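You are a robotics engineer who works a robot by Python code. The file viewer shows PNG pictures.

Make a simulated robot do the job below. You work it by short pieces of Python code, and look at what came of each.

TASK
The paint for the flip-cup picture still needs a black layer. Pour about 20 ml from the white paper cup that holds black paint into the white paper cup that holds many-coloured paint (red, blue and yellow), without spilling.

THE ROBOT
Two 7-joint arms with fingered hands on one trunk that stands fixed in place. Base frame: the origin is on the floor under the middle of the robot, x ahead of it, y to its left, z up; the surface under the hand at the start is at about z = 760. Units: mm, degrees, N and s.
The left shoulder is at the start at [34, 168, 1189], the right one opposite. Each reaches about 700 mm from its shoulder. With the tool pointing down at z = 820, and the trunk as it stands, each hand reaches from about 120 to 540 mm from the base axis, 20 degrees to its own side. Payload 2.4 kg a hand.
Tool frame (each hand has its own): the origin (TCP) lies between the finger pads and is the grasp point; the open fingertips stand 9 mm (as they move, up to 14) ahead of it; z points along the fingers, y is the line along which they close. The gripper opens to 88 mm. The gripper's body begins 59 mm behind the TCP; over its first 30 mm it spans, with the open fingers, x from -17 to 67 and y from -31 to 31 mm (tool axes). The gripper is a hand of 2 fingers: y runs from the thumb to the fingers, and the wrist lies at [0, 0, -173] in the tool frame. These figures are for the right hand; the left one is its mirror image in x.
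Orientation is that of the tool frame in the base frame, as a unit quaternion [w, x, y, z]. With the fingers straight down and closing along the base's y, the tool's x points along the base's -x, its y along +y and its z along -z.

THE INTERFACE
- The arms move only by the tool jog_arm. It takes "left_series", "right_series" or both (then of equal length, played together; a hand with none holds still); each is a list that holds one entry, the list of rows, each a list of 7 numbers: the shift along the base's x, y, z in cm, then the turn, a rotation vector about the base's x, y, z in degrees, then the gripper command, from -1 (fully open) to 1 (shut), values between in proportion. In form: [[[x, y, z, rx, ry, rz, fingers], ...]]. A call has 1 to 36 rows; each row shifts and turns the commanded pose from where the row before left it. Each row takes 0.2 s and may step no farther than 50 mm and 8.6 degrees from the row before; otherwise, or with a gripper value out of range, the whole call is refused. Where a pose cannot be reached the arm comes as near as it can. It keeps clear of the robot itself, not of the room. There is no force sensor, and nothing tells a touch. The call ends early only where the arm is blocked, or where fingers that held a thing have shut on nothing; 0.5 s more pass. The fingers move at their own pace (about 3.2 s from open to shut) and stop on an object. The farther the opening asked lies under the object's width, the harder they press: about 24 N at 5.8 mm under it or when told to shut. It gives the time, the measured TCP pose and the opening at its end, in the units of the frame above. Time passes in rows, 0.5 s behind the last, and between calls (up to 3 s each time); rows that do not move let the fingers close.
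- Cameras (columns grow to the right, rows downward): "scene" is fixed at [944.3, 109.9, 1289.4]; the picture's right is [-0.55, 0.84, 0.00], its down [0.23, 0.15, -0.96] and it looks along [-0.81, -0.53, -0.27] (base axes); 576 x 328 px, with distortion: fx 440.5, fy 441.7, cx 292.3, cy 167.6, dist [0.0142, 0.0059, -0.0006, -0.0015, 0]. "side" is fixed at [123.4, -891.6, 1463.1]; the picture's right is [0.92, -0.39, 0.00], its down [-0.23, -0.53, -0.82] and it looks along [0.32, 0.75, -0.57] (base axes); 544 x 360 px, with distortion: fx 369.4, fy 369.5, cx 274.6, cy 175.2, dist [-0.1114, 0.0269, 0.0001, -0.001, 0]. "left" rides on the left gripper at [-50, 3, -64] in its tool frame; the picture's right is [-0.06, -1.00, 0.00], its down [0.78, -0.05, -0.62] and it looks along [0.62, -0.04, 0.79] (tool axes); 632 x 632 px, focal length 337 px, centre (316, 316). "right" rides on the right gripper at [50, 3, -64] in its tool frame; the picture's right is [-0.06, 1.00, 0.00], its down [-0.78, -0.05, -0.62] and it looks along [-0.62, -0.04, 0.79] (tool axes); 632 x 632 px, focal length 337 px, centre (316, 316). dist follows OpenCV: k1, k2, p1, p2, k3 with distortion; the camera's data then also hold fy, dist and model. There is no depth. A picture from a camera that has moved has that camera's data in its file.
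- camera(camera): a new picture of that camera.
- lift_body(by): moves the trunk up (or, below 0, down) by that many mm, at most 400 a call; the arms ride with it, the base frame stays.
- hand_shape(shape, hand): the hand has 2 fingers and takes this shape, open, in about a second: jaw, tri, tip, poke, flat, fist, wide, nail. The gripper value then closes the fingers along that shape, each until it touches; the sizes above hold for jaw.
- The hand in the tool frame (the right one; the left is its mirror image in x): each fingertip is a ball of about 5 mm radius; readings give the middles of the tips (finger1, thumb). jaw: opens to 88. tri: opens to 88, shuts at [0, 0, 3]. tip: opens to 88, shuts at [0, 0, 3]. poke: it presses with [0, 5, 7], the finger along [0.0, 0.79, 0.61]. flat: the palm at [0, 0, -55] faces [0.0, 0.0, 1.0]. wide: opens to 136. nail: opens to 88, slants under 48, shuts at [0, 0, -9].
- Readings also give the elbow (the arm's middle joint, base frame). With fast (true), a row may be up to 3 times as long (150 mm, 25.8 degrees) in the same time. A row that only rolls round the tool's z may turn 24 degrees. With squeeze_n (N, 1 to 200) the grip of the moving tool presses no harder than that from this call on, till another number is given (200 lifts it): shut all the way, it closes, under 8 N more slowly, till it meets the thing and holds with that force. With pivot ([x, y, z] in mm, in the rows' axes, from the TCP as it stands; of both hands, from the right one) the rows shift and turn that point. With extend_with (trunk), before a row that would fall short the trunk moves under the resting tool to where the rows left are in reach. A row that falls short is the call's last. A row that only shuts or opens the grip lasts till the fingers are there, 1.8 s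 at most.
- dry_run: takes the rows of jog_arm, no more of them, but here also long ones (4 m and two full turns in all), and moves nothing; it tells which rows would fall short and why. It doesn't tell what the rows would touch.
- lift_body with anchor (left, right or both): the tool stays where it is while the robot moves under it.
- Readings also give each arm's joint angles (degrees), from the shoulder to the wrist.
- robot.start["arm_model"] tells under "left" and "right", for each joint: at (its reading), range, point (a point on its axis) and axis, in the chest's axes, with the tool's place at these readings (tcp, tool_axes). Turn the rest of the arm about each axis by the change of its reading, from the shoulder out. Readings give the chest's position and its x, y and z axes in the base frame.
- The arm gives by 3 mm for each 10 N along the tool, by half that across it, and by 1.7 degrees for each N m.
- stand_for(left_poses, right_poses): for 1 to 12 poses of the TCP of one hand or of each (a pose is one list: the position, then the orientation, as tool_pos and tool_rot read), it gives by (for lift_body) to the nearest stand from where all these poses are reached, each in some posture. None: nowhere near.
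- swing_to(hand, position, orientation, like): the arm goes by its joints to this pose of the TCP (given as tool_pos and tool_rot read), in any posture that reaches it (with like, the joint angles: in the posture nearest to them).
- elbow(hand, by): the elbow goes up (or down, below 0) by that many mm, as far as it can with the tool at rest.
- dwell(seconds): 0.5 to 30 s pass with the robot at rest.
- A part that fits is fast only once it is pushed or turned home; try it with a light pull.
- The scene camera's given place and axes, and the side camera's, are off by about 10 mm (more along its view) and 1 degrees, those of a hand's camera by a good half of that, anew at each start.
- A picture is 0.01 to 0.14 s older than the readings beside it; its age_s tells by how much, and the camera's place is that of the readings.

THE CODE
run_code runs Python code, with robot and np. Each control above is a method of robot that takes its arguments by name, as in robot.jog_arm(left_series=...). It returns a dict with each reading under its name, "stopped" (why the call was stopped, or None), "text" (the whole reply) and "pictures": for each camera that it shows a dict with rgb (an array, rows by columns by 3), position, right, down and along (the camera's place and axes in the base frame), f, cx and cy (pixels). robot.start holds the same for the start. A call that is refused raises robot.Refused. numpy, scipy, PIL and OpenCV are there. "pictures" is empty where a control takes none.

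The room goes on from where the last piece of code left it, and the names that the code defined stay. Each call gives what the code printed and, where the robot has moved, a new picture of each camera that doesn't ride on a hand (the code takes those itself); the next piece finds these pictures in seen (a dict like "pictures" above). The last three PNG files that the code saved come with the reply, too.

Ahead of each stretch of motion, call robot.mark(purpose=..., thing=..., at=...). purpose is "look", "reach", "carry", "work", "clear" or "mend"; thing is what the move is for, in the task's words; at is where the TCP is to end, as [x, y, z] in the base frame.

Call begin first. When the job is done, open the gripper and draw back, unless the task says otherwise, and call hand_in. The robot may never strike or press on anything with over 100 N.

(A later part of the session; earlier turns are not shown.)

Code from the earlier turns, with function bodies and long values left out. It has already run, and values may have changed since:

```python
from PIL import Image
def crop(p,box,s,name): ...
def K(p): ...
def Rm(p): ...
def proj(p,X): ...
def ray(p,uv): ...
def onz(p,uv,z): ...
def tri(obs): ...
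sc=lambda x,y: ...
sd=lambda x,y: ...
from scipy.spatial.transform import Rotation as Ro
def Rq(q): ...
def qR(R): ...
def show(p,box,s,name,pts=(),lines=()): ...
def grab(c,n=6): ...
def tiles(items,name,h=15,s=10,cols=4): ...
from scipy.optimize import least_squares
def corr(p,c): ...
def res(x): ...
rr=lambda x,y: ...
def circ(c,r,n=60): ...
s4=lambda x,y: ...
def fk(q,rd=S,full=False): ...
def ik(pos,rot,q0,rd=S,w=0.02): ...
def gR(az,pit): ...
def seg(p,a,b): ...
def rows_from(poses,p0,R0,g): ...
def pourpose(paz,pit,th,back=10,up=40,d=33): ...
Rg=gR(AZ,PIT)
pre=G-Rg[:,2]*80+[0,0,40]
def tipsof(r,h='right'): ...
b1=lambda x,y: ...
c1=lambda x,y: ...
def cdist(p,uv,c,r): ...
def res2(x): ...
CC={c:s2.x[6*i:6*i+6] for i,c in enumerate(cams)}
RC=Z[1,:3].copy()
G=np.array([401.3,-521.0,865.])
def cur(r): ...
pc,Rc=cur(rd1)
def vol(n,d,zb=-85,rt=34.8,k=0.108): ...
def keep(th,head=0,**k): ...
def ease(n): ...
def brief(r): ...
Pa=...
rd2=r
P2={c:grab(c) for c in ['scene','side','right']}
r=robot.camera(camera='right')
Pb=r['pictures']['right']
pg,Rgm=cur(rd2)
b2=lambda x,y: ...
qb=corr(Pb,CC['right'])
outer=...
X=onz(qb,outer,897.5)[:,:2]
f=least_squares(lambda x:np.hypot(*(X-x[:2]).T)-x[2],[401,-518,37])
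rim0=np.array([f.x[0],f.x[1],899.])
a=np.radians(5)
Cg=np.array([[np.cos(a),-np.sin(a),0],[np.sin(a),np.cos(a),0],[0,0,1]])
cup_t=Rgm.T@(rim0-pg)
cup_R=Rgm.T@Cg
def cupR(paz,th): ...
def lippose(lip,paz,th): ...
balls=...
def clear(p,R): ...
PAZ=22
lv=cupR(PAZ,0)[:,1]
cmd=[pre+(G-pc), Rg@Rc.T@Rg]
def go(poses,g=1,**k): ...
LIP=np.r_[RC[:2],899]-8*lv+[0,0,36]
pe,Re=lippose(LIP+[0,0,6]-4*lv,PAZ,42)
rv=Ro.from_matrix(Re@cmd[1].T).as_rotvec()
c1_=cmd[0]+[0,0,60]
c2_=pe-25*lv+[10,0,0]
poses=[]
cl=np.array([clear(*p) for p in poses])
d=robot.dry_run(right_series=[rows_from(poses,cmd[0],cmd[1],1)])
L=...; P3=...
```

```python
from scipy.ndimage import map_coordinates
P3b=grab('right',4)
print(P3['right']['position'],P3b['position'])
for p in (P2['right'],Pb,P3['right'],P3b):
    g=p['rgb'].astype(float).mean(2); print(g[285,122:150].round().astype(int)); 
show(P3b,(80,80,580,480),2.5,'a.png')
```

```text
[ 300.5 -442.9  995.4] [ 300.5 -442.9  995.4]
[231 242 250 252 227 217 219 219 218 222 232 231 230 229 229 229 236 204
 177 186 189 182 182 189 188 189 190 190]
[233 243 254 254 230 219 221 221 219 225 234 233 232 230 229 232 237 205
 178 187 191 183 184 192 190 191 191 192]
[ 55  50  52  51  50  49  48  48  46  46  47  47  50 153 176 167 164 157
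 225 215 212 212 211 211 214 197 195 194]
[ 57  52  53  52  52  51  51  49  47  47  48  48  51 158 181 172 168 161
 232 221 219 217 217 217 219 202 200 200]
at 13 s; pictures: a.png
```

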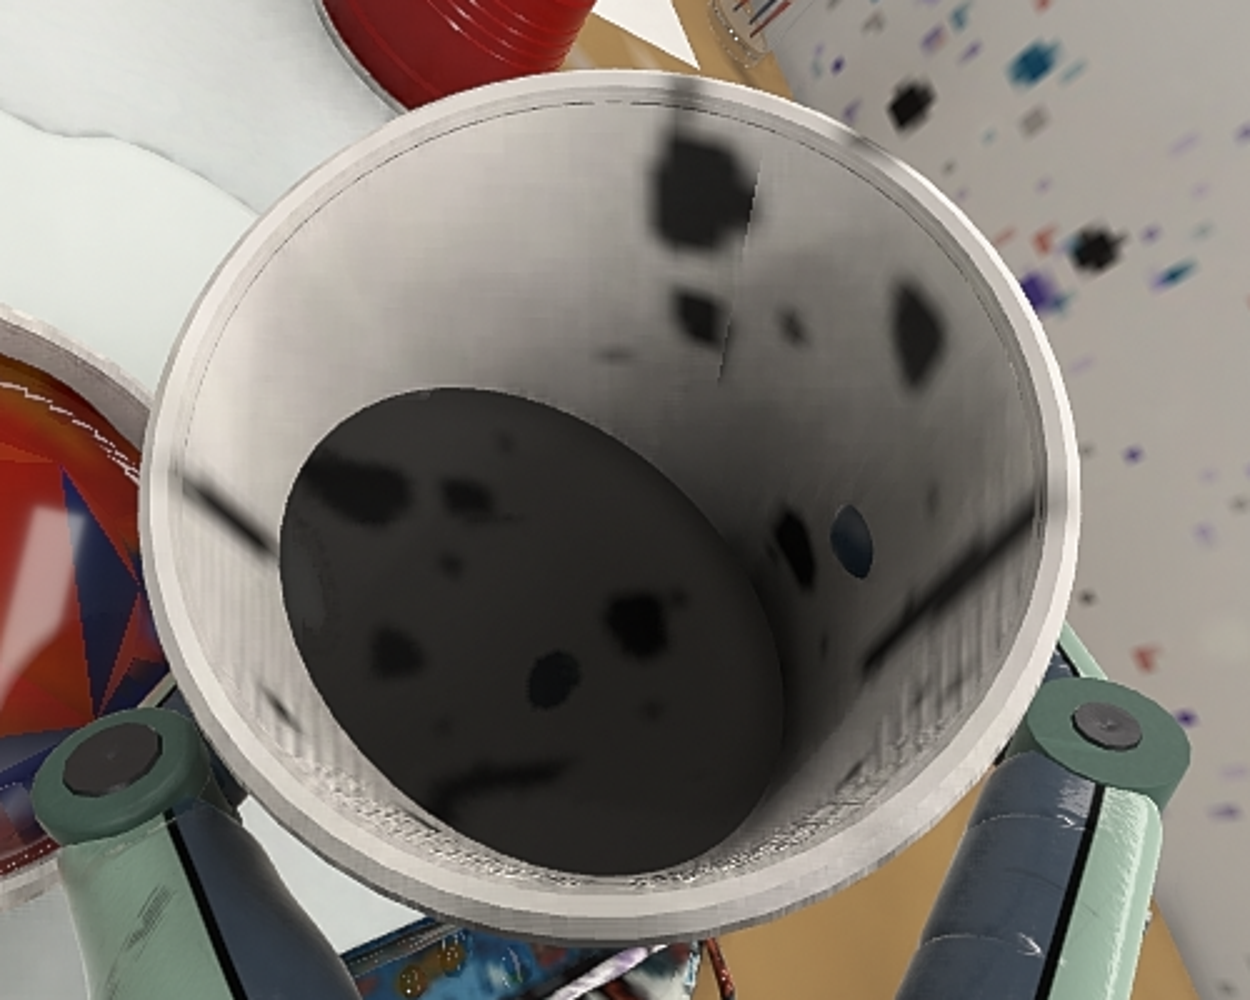

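```python
def camcup(p,r):
    # camera in cup frame, gravity up in cup frame (from the picture's own pose)
    q=corr(p,CC['right']); 
    Rt=Rm(q).T@CAMT.T; C=Rt@cup_R
    k=dict(q); k['position']=cup_R.T@(CAMP-cup_t); k['right'],k['down'],k['along']=(cup_R.T@CAMT).T
    return k,C.T@[0,0,1.]
q_=corr(P2['right'],CC['right']); CAMT=Rgm.T@Rm(q_).T; CAMP=Rgm.T@(q_['position']-pg); print(CAMP)
def ellfit(k,uv,z):
    X=onz(k,uv,z)[:,:2]
    f=least_squares(lambda x:(np.hypot(*((X-x[:2])/x[2:]).T)-1)*35,[0,0,36,36]); return f.x,f.fun
ka,na=camcup(Pa,None); k3,n3=camcup(P3b,None); kb,nb=camcup(Pb,None)
in_a=[b2(*u) for u in [(170,490),(215,315),(345,178),(490,105),(660,80),(840,112),(990,200),(1090,320),(1131,480),(1085,640),(970,755),(830,815),(650,840),(470,810),(320,740),(215,630)]]
in_3=[b2(*u) for u in [(165,520),(200,340),(315,192),(460,112),(620,87),(790,120),(930,215),(1020,350),(1050,500),(1010,670),(910,795),(780,865),(610,892),(440,855),(300,775),(205,660)]]
for k,u in [(ka,in_a),(k3,in_3)]:
    x,f=ellfit(k,u,-.5);print(x.round(2),f.round(1))
print(na,n3,np.degrees(np.arccos(n3[2])))
def edge(p,c,angs,rmax=230,rmin=20):
    g=p['rgb'].astype(float).mean(2); out=[]
    for a in np.radians(angs):
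        t=np.arange(rmin,rmax,.25); u=c[0]+t*np.cos(a); v=c[1]-t*np.sin(a)
        s_=map_coordinates(g,[v,u],order=1); i=np.argmax(s_>88)
        j0=max(i-8,2); d=s_[j0+2:i+8]-s_[j0-2:i+4]; j=j0+np.argmax(d); out.append((u[j],v[j]))
    return np.array(out)
ea=edge(Pa,(336,336),np.arange(-20,150,10),rmin=70)
xa=ellfit(ka,in_a,-.5)[0]
for z in [-43,-44,-45,-46]:
    X=onz(ka,ea,z); print(z,ellfit(ka,ea,z)[0].round(2),np.hypot(*(X[:,:2]-xa[:2]).T).round(1))
e3=edge(P3b,(280,320),np.arange(60,230,10))
x3=ellfit(k3,in_3,-.5)[0]
def onplane(k,uv,n,d):
    D=ray(k,uv);o=k['position']; return o+D*((d-n@o)/(D@n))[:,None]
def level(k,uv,n,el):
    def f(d):
        X=onplane(k,uv,n,d[0]); rr_=(34.8+.108*X[:,2])/34.8
        return (np.hypot(*((X[:,:2]-el[:2])/el[2:]).T)-rr_)*35
    s_=least_squares(f,[-30.],loss='soft_l1',f_scale=.3); return s_.x[0]-n[:2]@el[:2],s_.fun
d3,f=level(k3,e3,n3,x3); print(d3,f.round(1),onplane(k3,e3,n3,d3).round(1))
def vol2(n,d,el):
    sx,sy=el[2:]/34.8; return vol(np.array([n[0]*sx,n[1]*sy,n[2]]),d),sx*sy
print(vol2(n3,d3,x3)); da,f=level(ka,ea,na,xa);print(da,f.round(1),vol2(na,da,xa))
```

```text
[ 57.13375797  -1.83755755 -75.78272847]
[-2.000e-02 -3.120e+00  3.524e+01  3.526e+01] [ 0.4 -0.1 -0.4  0.2  0.4  0.1 -0.6 -0.3  0.2  0.6  0.4 -0.1 -0.3 -0.5
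 -0.1  0.3]
[-1.48 -0.05 36.36 32.33] [ 0.2  0.2  0.2  0.1 -0.  -0.  -0.5 -0.4  0.1  0.5  0.6  0.3 -0.1 -0.6
 -0.5 -0.1]
[-3.55027696e-04  4.13300943e-05  9.99999936e-01] [ 0.00242411 -0.66232911  0.7492091 ] 41.47808607862793
-43 [-0.34 -2.85 28.   30.98] [30.1 30.  30.9 29.3 29.  33.7 27.2 32.1 27.1 28.6 27.  26.9 27.3 28.8
 28.7 28.8 29. ]
-44 [ 0.13 -2.87 28.3  31.31] [30.2 30.2 31.2 29.7 29.4 34.3 27.8 32.8 27.8 29.4 27.8 27.7 28.1 29.6
 29.4 29.4 29.6]
-45 [ 0.6  -2.88 28.61 31.65] [30.3 30.4 31.4 30.  29.8 34.8 28.4 33.5 28.5 30.1 28.5 28.5 28.8 30.3
 30.1 30.1 30.2]
-46 [ 1.07 -2.9  28.91 31.98] [30.4 30.6 31.7 30.4 30.3 35.4 29.  34.2 29.2 30.9 29.3 29.2 29.6 31.1
 30.8 30.8 30.8]
-34.06940889065907 [ 6.5 -0.9 -0.9 -0.6 -0.3 -0.2 -0.   0.3  0.4  0.4  0.4  0.4  0.4  0.3
  0.1 -0.1 -0.3] [[ 36.2  -2.1 -47.5]
 [ 28.9   4.7 -41.4]
 [ 28.1   8.8 -37.8]
 [ 27.   12.9 -34.2]
 [ 24.9  17.  -30.6]
 [ 21.9  20.8 -27.1]
 [ 18.1  24.3 -24. ]
 [ 13.7  27.3 -21.4]
 [  8.7  29.4 -19.5]
 [  3.7  30.5 -18.5]
 [ -1.1  30.9 -18.2]
 [ -5.4  30.6 -18.4]
 [ -9.2  30.  -18.9]
 [-12.6  28.9 -19.9]
 [-15.5  27.6 -21.1]
 [-18.1  26.1 -22.4]
 [-20.4  24.4 -23.9]]
(98.92705966179028, np.float64(0.9706255905451051))
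-45.483475368539885 [ 0.1  0.2  1.3 -0.1 -0.2  4.8 -1.6  3.5 -1.4  0.2 -1.4 -1.4 -1.1  0.4
  0.2  0.1  0.2] (95.81728050751511, np.float64(1.0260874550848385))
at 13 s; pictures: none, as the robot has not moved
```

```python
lip0=LIP+[0,0,6]-4*lv
LIP=np.r_[RC[:2],899]-6*lv+[0,0,34]
poses=[lippose(lip0+(LIP-lip0)*t,PAZ,42+12*t) for t in ease(10)]
print([clear(*p)[:2] for p in poses][-1])
robot.mark(purpose='work',thing='pour black paint into the white paper cup that holds many-coloured paint',at=[float(v) for v in poses[-1][0]])
rd4=go(poses,squeeze_n=5); TH=54
hist=[]
def look(n=2):
    p=grab('right',n); s_=grab('scene',n); k,nn=camcup(p,None)
    e=edge(p,(280,320),np.r_[np.arange(80,150,5),np.arange(195,225,5)])
    d,f=level(k,e,nn,x3); print('tilt',np.degrees(np.arccos(nn[2])).round(2),'d',round(d,2),'V',round(vol2(nn,d,x3)[0],1),f.round(1))
    hist.append((p,s_))
    show(p,(0,80,560,500),2.5,'a.png'); show(s_,(170,190,290,300),8,'b.png')
look()
```

```text
(np.float64(12.0), np.float64(8.4))
{'stopped': None, 'clock': 15.6, 'right_tool_pos': [347.0, -463.9, 944.0], 'right_tool_rot': [0.284, 0.69, 0.384, 0.544], 'right_grip_width': 52.5, 'right_fingertips': [[-0.2, 31.0, 3.0], [-0.1, -31.9, 3.3]], 'right_joint angles': [-28.5, 41.5, 35.3, 96.4, 109.5, -25.4, -29.6], 'right_elbow': [-48.4, -358.9, 1013.1]}
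tilt 53.72 d -27.96 V 98.2 [-0.4 -0.1 -0.2 -0.2 -0.2 -0.2  0.   0.1  0.1  0.3  0.4  0.5  0.6  0.6
  0.2  0.2  0.  -0.1 -0.1 -0.2]
at 16 s; pictures: scene, side, a.png, b.png
```

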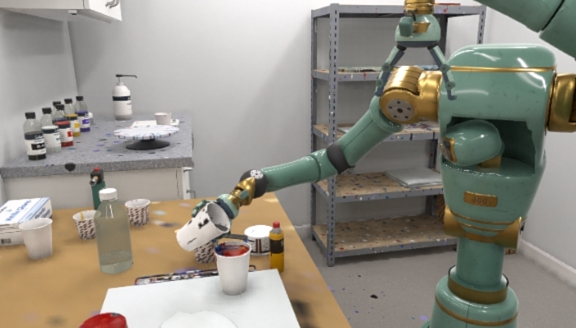

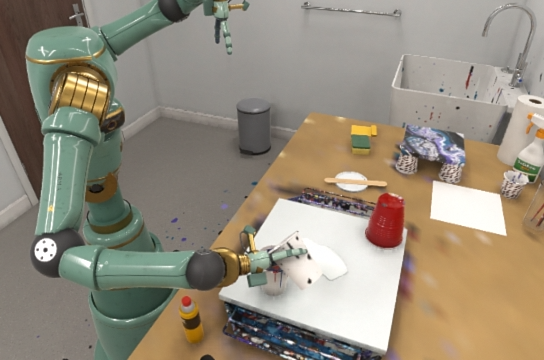

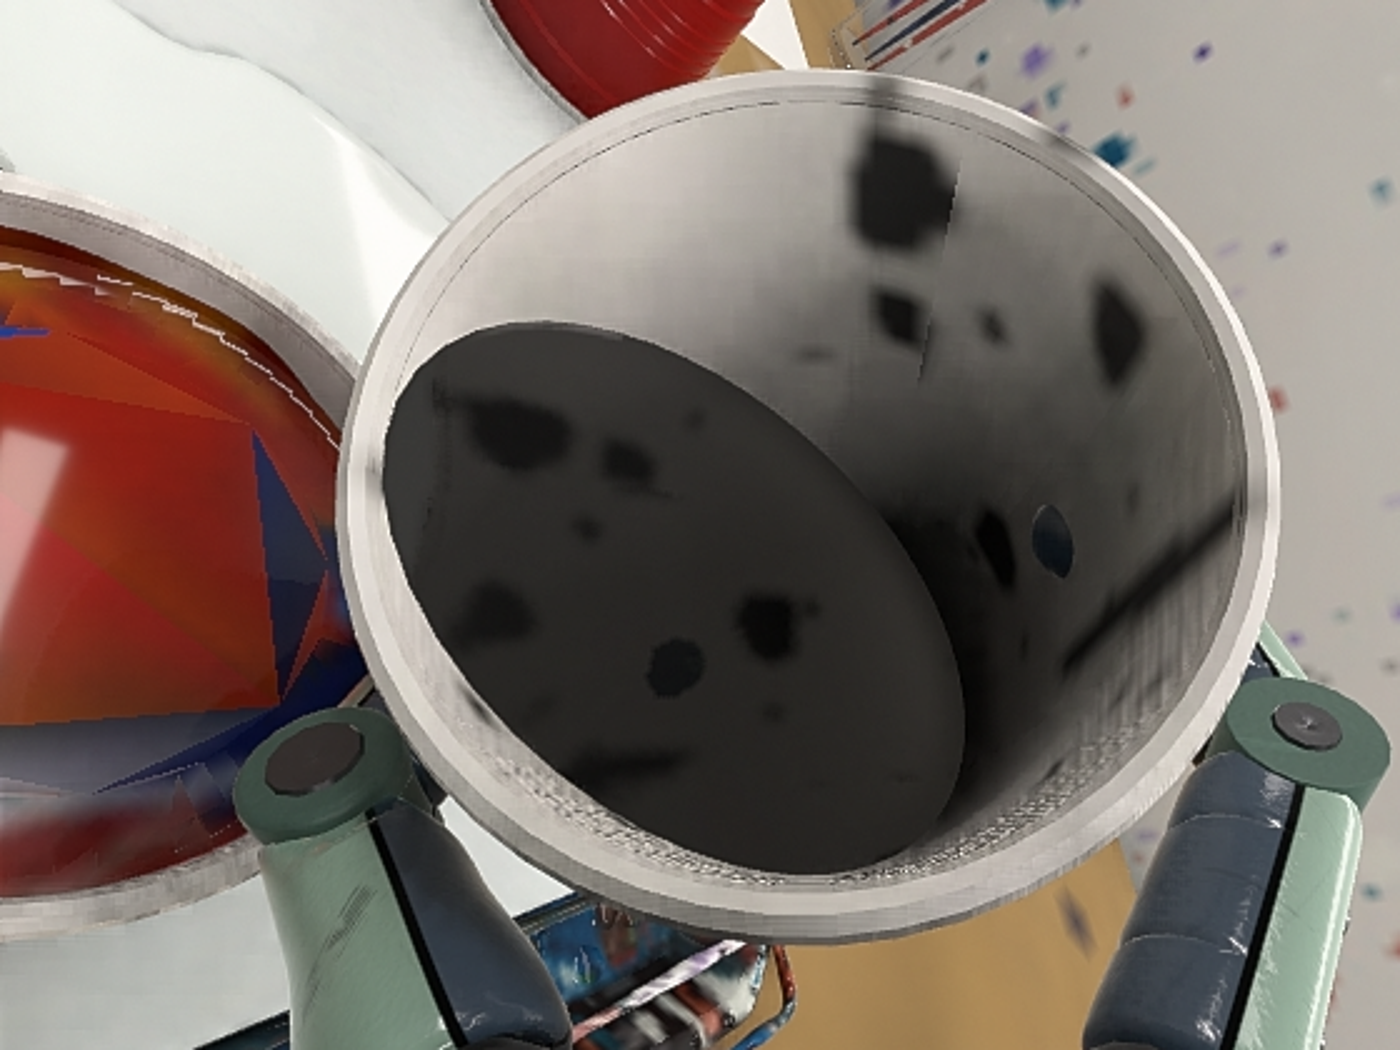

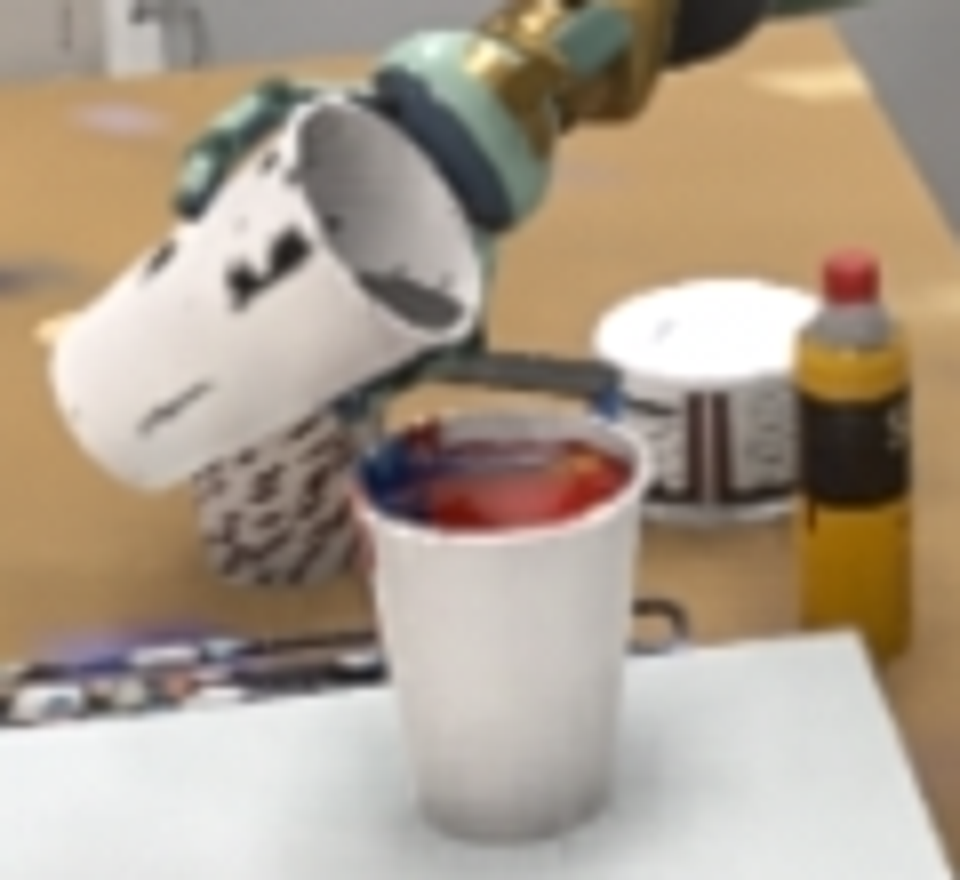

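```python
def tilt(th,n,lip=None,hold=0):
    global TH,LIP
    l1=LIP if lip is None else lip
    poses=[lippose(LIP+(l1-LIP)*t,PAZ,TH+(th-TH)*t) for t in ease(n)]
    r=go(poses+[poses[-1]]*hold); TH=th; LIP=l1; return r
r=tilt(58.3,5,LIP+2*lv,hold=3)
look()
```

```text
{'stopped': None, 'clock': 17.3, 'right_tool_pos': [346.8, -462.5, 948.9], 'right_tool_rot': [0.311, 0.674, 0.398, 0.539], 'right_grip_width': 52.5, 'right_fingertips': [[-0.2, 31.0, 3.0], [-0.1, -31.9, 3.3]], 'right_joint angles': [-28.2, 40.0, 36.0, 97.7, 108.1, -24.6, -32.8], 'right_elbow': [-48.8, -352.7, 1009.6]}
tilt 57.8 d -25.91 V 96.9 [-0.4 -0.2 -0.   0.   0.1  0.1  0.5  0.2  0.   0.2 -0.  -1.  -1.5 -1.4
  0.4  0.3  0.3  0.2  0.  -0. ]
at 17 s; pictures: scene, side, a.png, b.png
```

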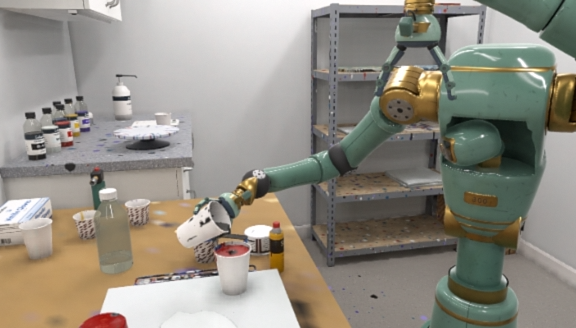

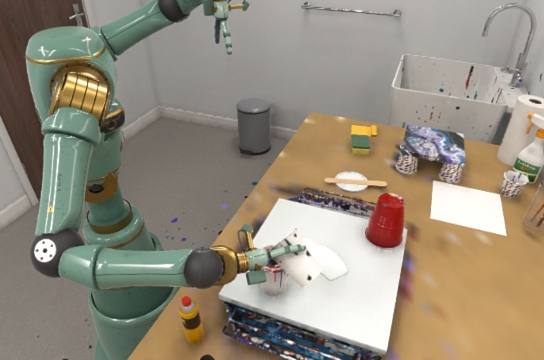

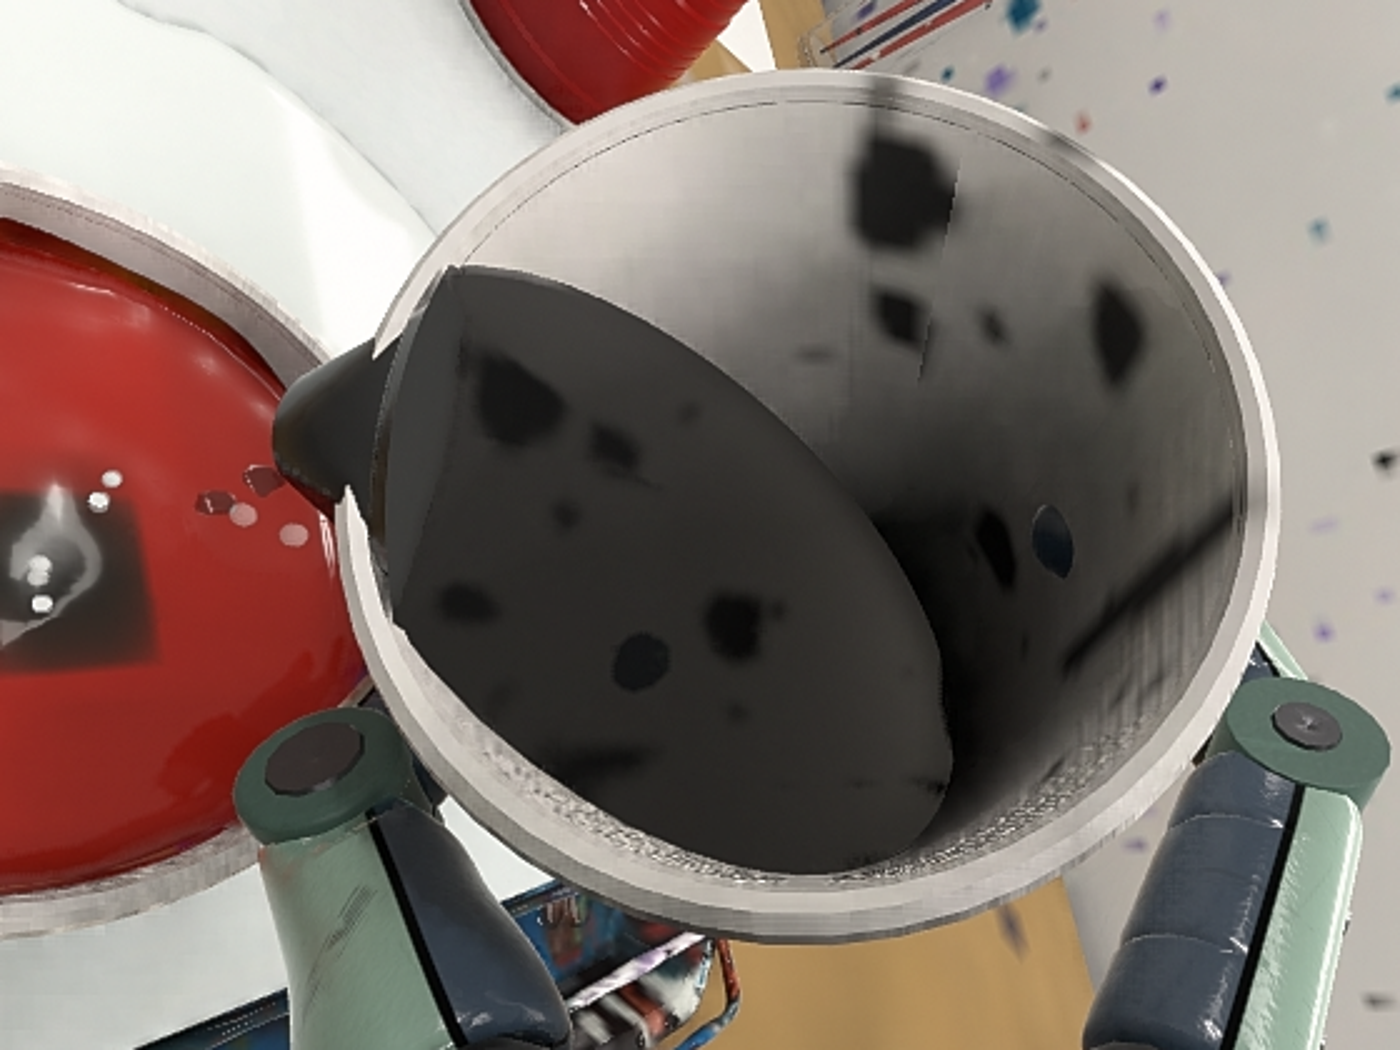

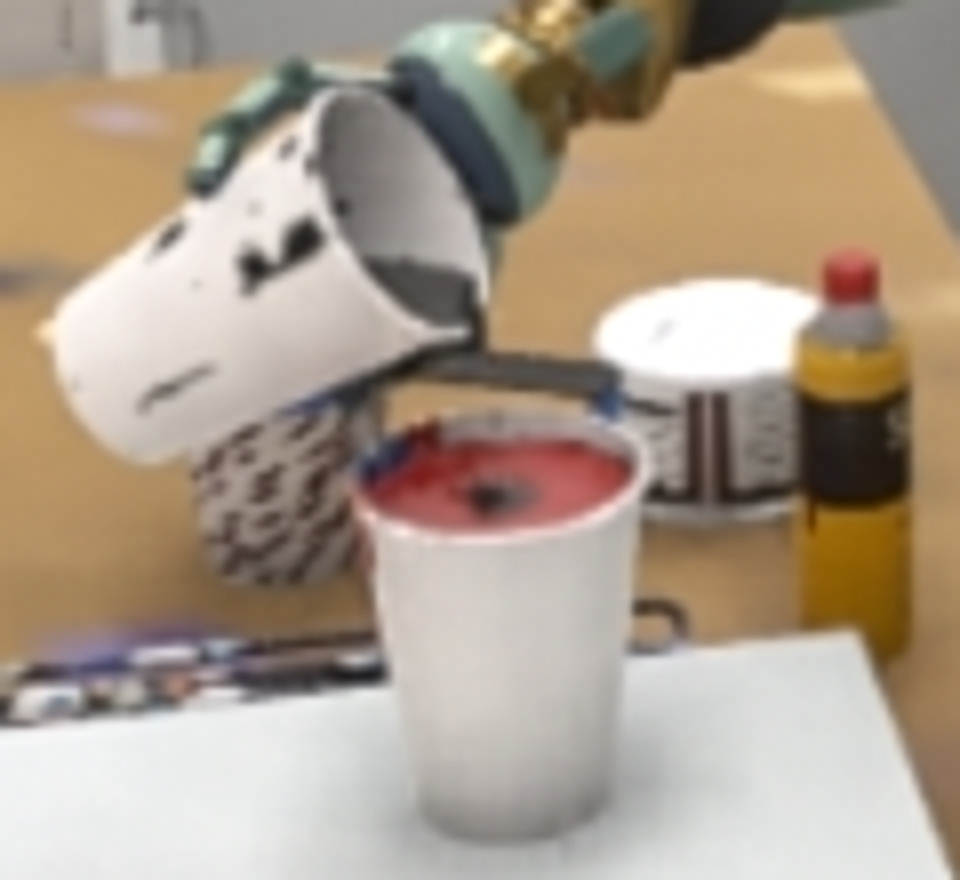

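```python
def gauge(p,verbose=False):
    k,nn=camcup(p,None)
    e=edge(p,(280,320),np.arange(84,122,2))
    d,f=level(k,e,nn,x3)
    if verbose: print(f.round(1))
    return np.degrees(np.arccos(nn[2])).round(2),round(d,2),round(vol2(nn,d,x3)[0],1)
print(gauge(P3b),[gauge(h[0]) for h in hist])
def look(n=1):
    p=grab('right',n); s_=grab('scene',n); g=gauge(p); print('gauge',g)
    hist.append((p,s_))
    show(p,(0,80,560,500),2.5,'a.png'); show(s_,(170,190,290,300),8,'b.png'); return g[2]
look()
```

```text
(np.float64(41.48), np.float64(-34.37), 97.8) [(np.float64(53.72), np.float64(-28.09), 97.5), (np.float64(57.8), np.float64(-25.84), 97.3)]
gauge (np.float64(57.79), np.float64(-26.18), 95.5)
at 21 s; pictures: a.png, b.png
```

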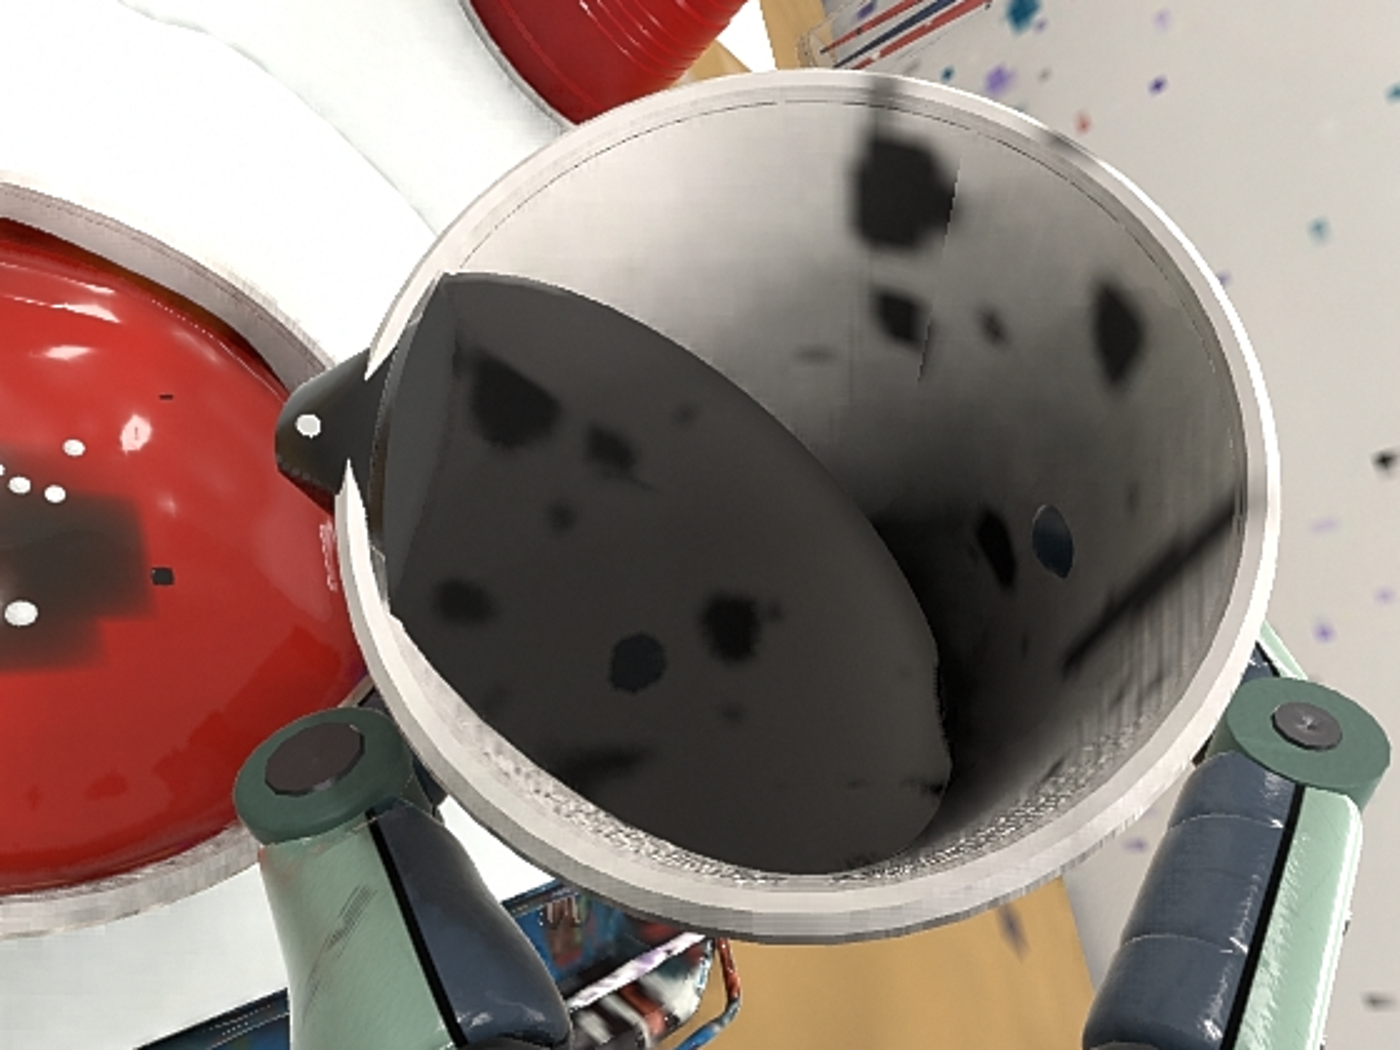

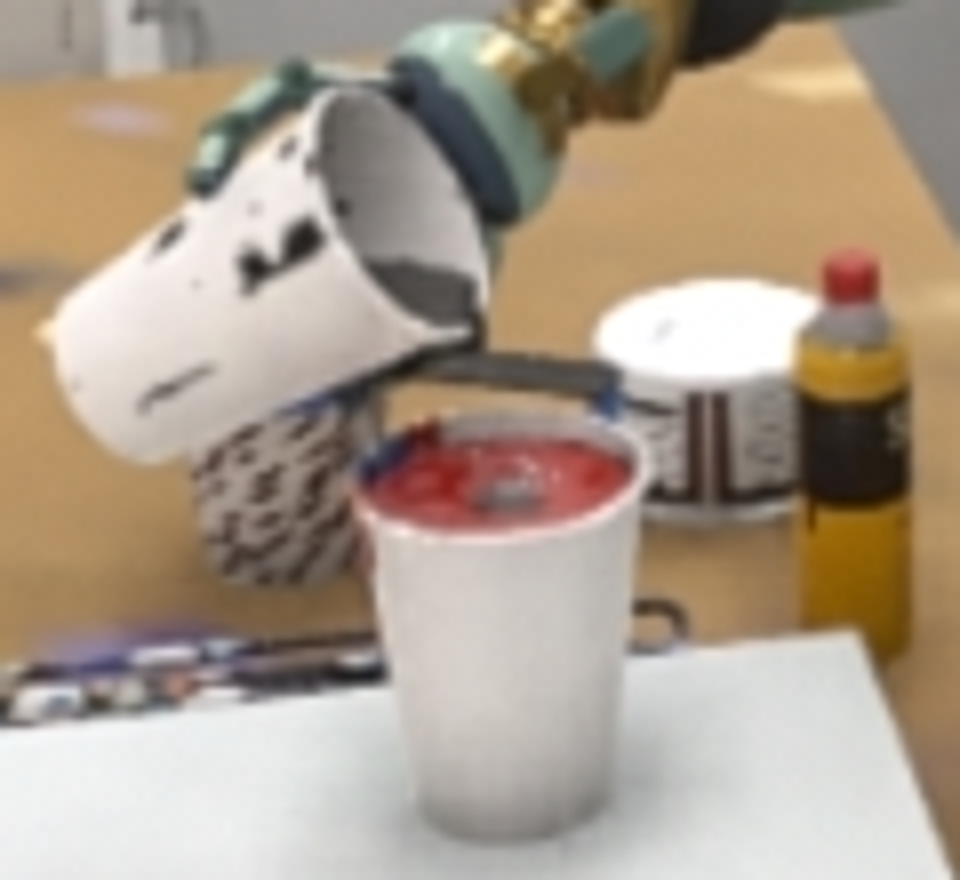

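```python
look()
p=hist[-1][0]
ims=[]
for pp in (hist[0][0],p):
    q=corr(pp,CC['right'])
    ims.append(np.array(show(q,(0,140,150,270),6,None)))
Image.fromarray(np.hstack(ims)).save('a.png')
q=corr(p,CC['right'])
show(q,(0,140,150,270),6,'b.png',lines=[circ([*RC[:2],z],35.1+.108*(z-899),200) for z in (899,895,891)])
show(q,(0,380,150,470),6,'c.png',lines=[circ([*RC[:2],z],35.1+.108*(z-899),200) for z in (899,)])
```

```text
gauge (np.float64(57.79), np.float64(-26.27), 95.0)
at 24 s; pictures: a.png, b.png, c.png
```

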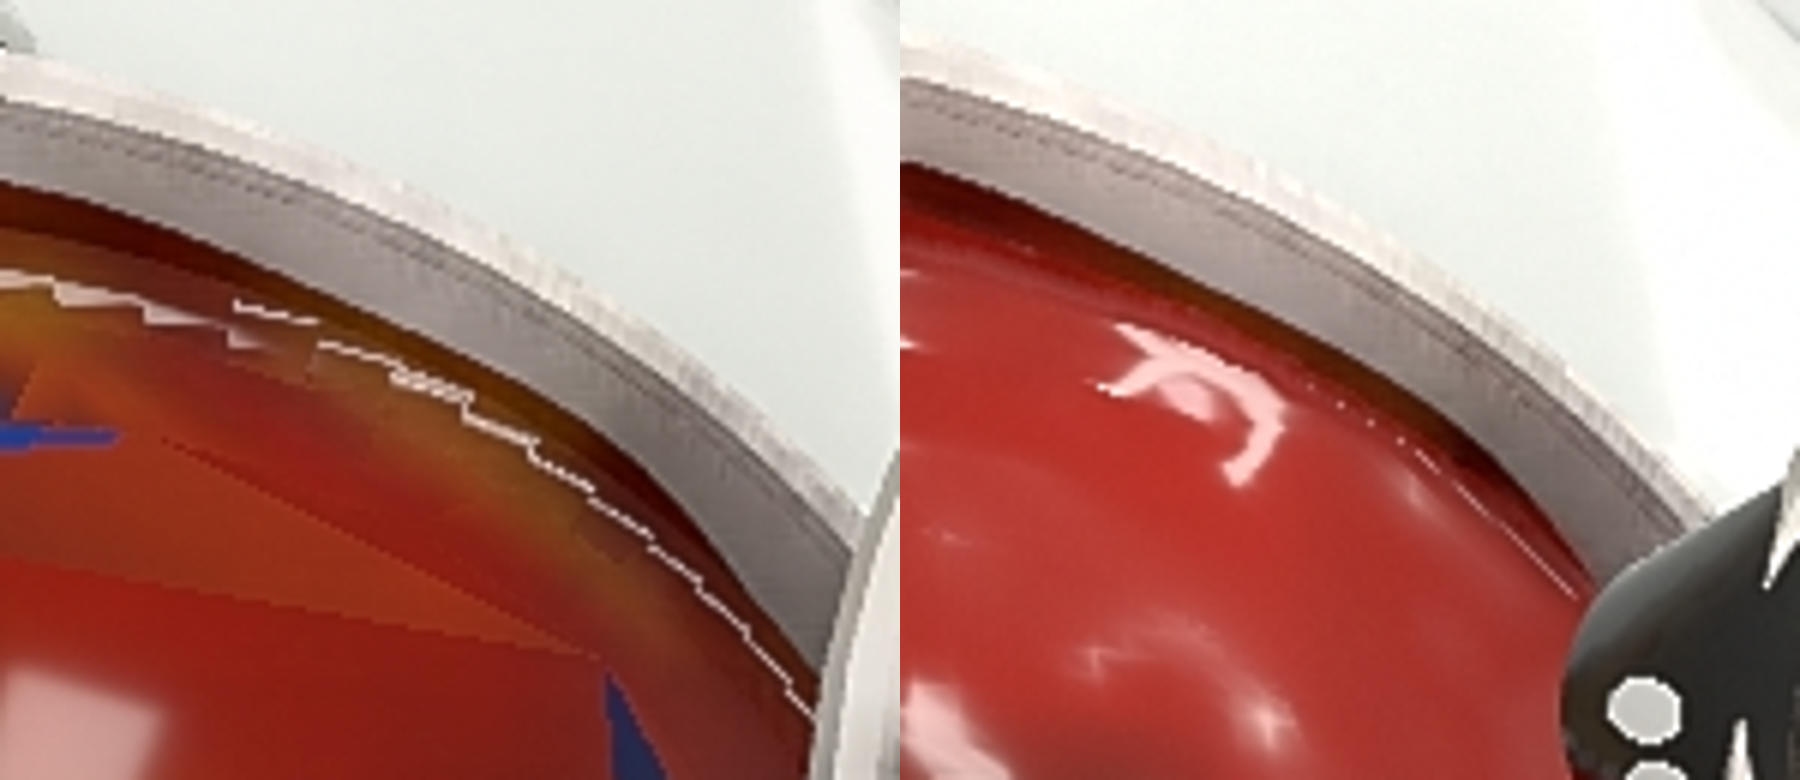

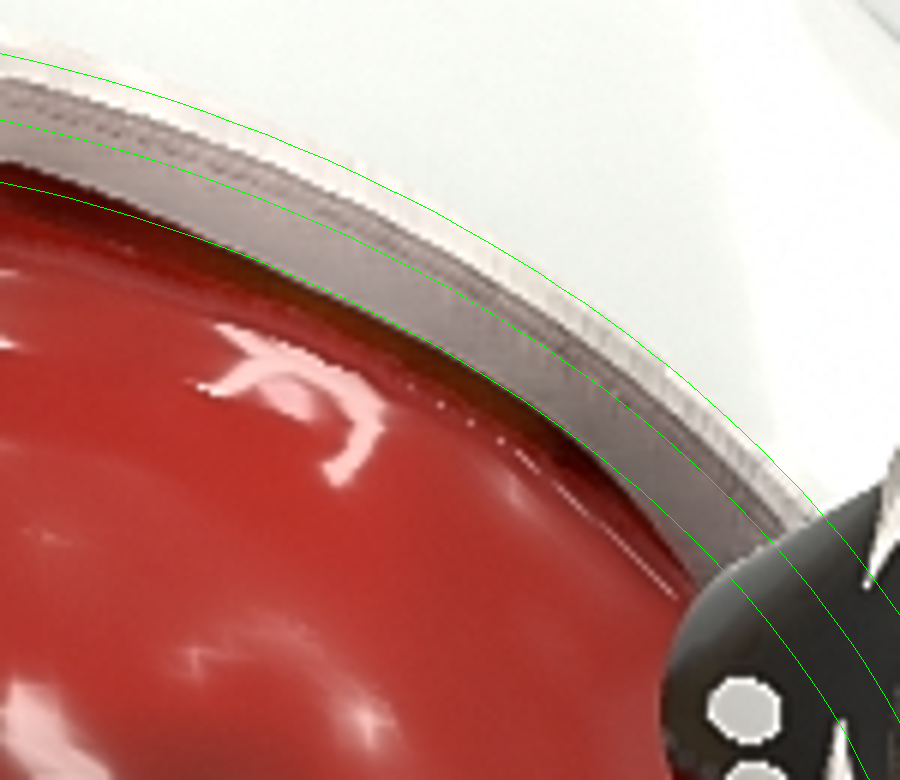

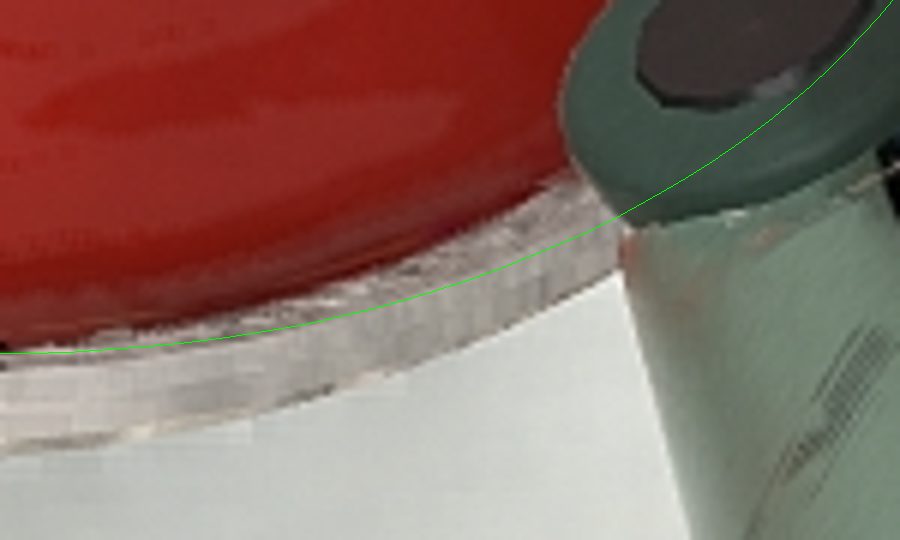

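```python
def gauge(p):
    k,nn=camcup(p,None)
    d,f=level(k,edge(p,(280,320),np.arange(86,113,2)),nn,x3)
    return np.degrees(np.arccos(nn[2])).round(2),round(d,2),round(vol2(nn,d,x3)[0],1)
V0=gauge(hist[0][0])[2];print(V0,gauge(P3b),[gauge(h[0]) for h in hist])
r=tilt(61.6,10); v=look(); log=[V0-v]
for i in range(10):
    if V0-v>=19.2: break
    if len(log)>1 and log[-1]-log[-2]<1.2 and TH<62.9 and V0-v<18.6:
        r=tilt(min(63,TH+min(1.0,(20.5-(V0-v))/4.3)),3)
    else: robot.dwell(seconds=0.8)
    v=look(); log.append(V0-v)
print(np.round(log,1),TH)
if V0-v>=19.2:
    r=tilt(50,5); look()
```

```text
97.5 (np.float64(41.48), np.float64(-34.42), 97.6) [(np.float64(53.72), np.float64(-28.09), 97.5), (np.float64(57.8), np.float64(-25.83), 97.3), (np.float64(57.79), np.float64(-26.17), 95.6), (np.float64(57.79), np.float64(-26.26), 95.1)]
{'stopped': None, 'clock': 28.7, 'right_tool_pos': [347.2, -462.1, 950.3], 'right_tool_rot': [0.336, 0.657, 0.408, 0.537], 'right_grip_width': 52.5, 'right_fingertips': [[-0.2, 31.0, 3.0], [-0.1, -31.9, 3.3]], 'right_joint angles': [-27.3, 38.2, 36.6, 98.4, 107.5, -24.7, -36.6], 'right_elbow': [-52.7, -347.2, 1005.6]}
gauge (np.float64(61.32), np.float64(-25.28), 89.1)
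gauge (np.float64(61.28), np.float64(-26.37), 83.4)
gauge (np.float64(61.28), np.float64(-26.73), 81.5)
gauge (np.float64(61.27), np.float64(-26.88), 80.7)
{'stopped': None, 'clock': 35.4, 'right_tool_pos': [347.3, -461.4, 951.5], 'right_tool_rot': [0.339, 0.655, 0.412, 0.535], 'right_grip_width': 52.5, 'right_fingertips': [[-0.2, 31.0, 3.0], [-0.1, -31.9, 3.3]], 'right_joint angles': [-27.2, 38.1, 36.5, 98.6, 107.1, -24.4, -36.9], 'right_elbow': [-52.7, -347.2, 1005.6]}
gauge (np.float64(61.99), np.float64(-26.86), 78.5)
gauge (np.float64(62.0), np.float64(-26.96), 78.0)
[ 8.4 14.1 16.  16.8 19.  19.5] 62.460465116279074
{'stopped': None, 'clock': 39.2, 'right_tool_pos': [347.5, -462.5, 939.5], 'right_tool_rot': [0.255, 0.706, 0.37, 0.547], 'right_grip_width': 52.5, 'right_fingertips': [[-0.2, 31.0, 3.0], [-0.1, -31.9, 3.3]], 'right_joint angles': [-29.6, 43.2, 34.6, 96.2, 110.2, -25.3, -25.1], 'right_elbow': [-46.3, -367.6, 1019.4]}
gauge (np.float64(49.63), np.float64(-34.05), 81.5)
at 39 s; pictures: scene, side, a.png, b.png
```

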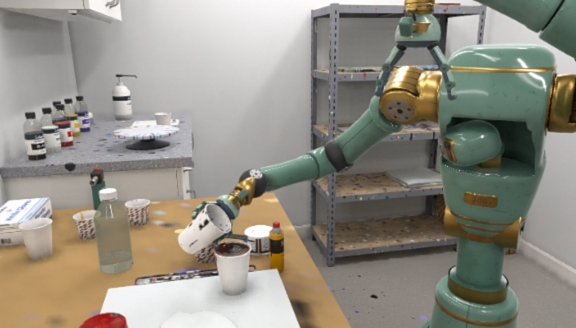

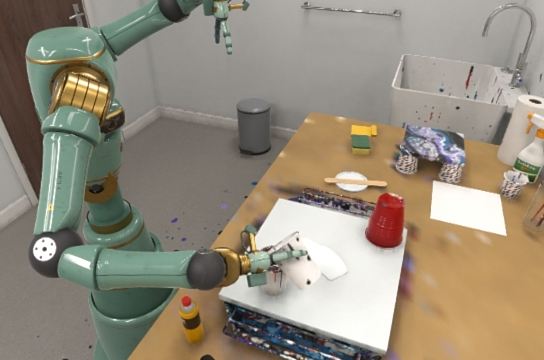

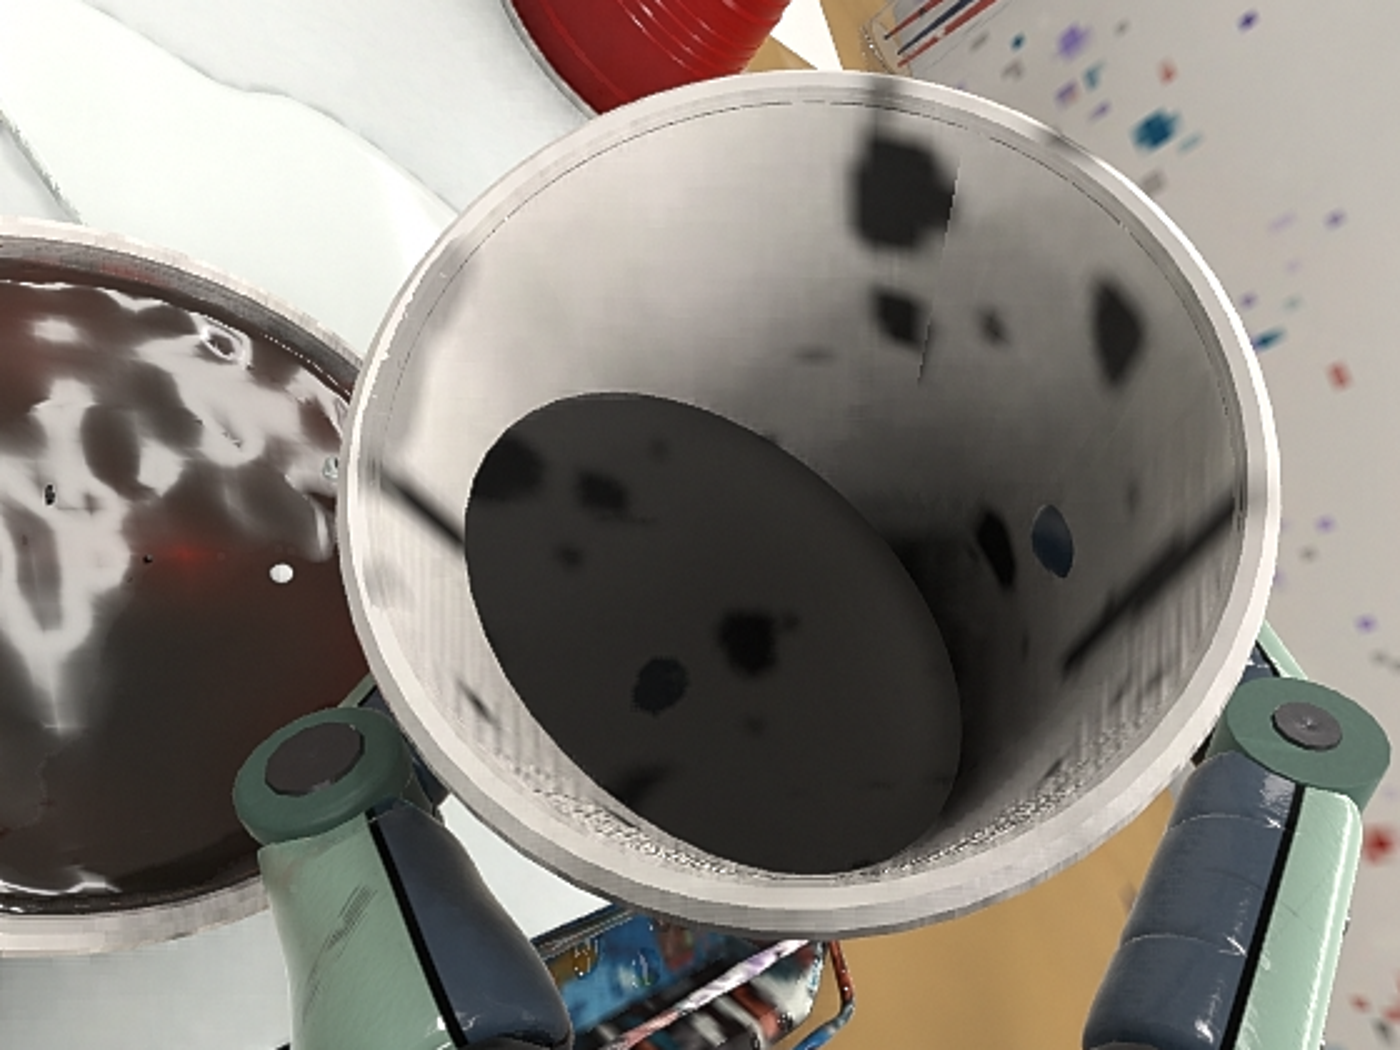

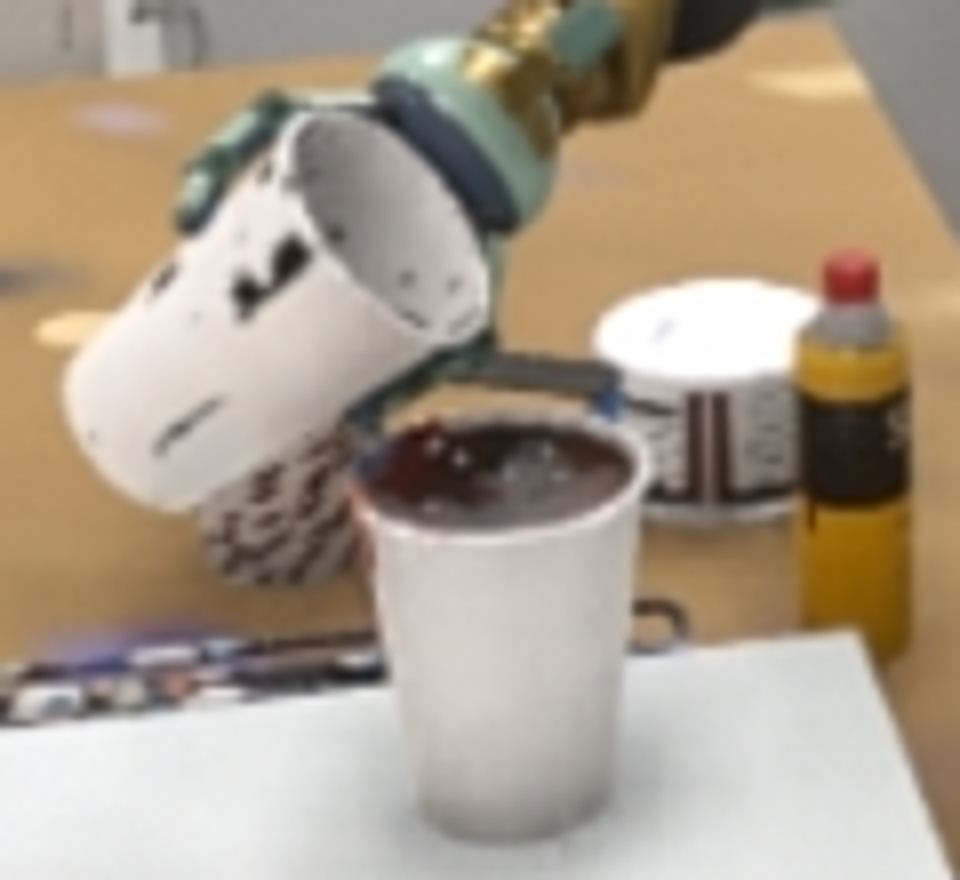

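```python
look(3)
p=hist[-1][0]
def full(p,angs):
    k,nn=camcup(p,None); e=edge(p,(290,330),angs); d,f=level(k,e,nn,x3); 
    def g(x):
        n=Ro.from_rotvec([x[1],x[2],0]).apply(nn); X=onplane(k,e,n,x[0]); return (np.hypot(*((X[:,:2]-x3[:2])/x3[2:]).T)-(34.8+.108*X[:,2])/34.8)*35
    s_=least_squares(g,[d,0,0],loss='soft_l1',f_scale=.3)
    print(round(vol2(nn,d,x3)[0],1),f.round(1),np.degrees(s_.x[1:]).round(1))
for pp in (P3b,hist[0][0],hist[-2][0],p): full(pp,np.r_[np.arange(85,150,8),np.arange(185,215,8)])
show(corr(p,CC['right']),(0,150,150,280),6,'b.png',lines=[circ([*RC[:2],z],35.1+.108*(z-899),200) for z in (899,891)])
show(hist[-3][0],(0,80,560,500),2.5,'c.png')
```

```text
gauge (np.float64(49.73), np.float64(-33.96), 81.6)
98.3 [-0.7 -0.5 -0.4 -0.   0.1  0.2  0.4  0.5  0.6  0.2  0.1 -0.1 -0.2] [ 2.9 -0.8]
97.8 [-0.2 -0.2 -0.2 -0.  -0.6  0.3  0.5  0.6  0.6  0.3  0.2 -0.  -0.1] [0.7 1.1]
82.3 [-0.9 -0.7 -0.3 -0.1  0.2  0.4  0.6  0.6  0.7  0.2  0.1 -0.2 -0.4] [ 3.2 -1.7]
82.2 [-0.5 -0.4 -0.3 -0.1  0.2  0.4  0.5  0.5  0.6  0.1  0.  -0.3 -0.4] [ 2.4 -1.4]
at 42 s; pictures: a.png, b.png, c.png
```

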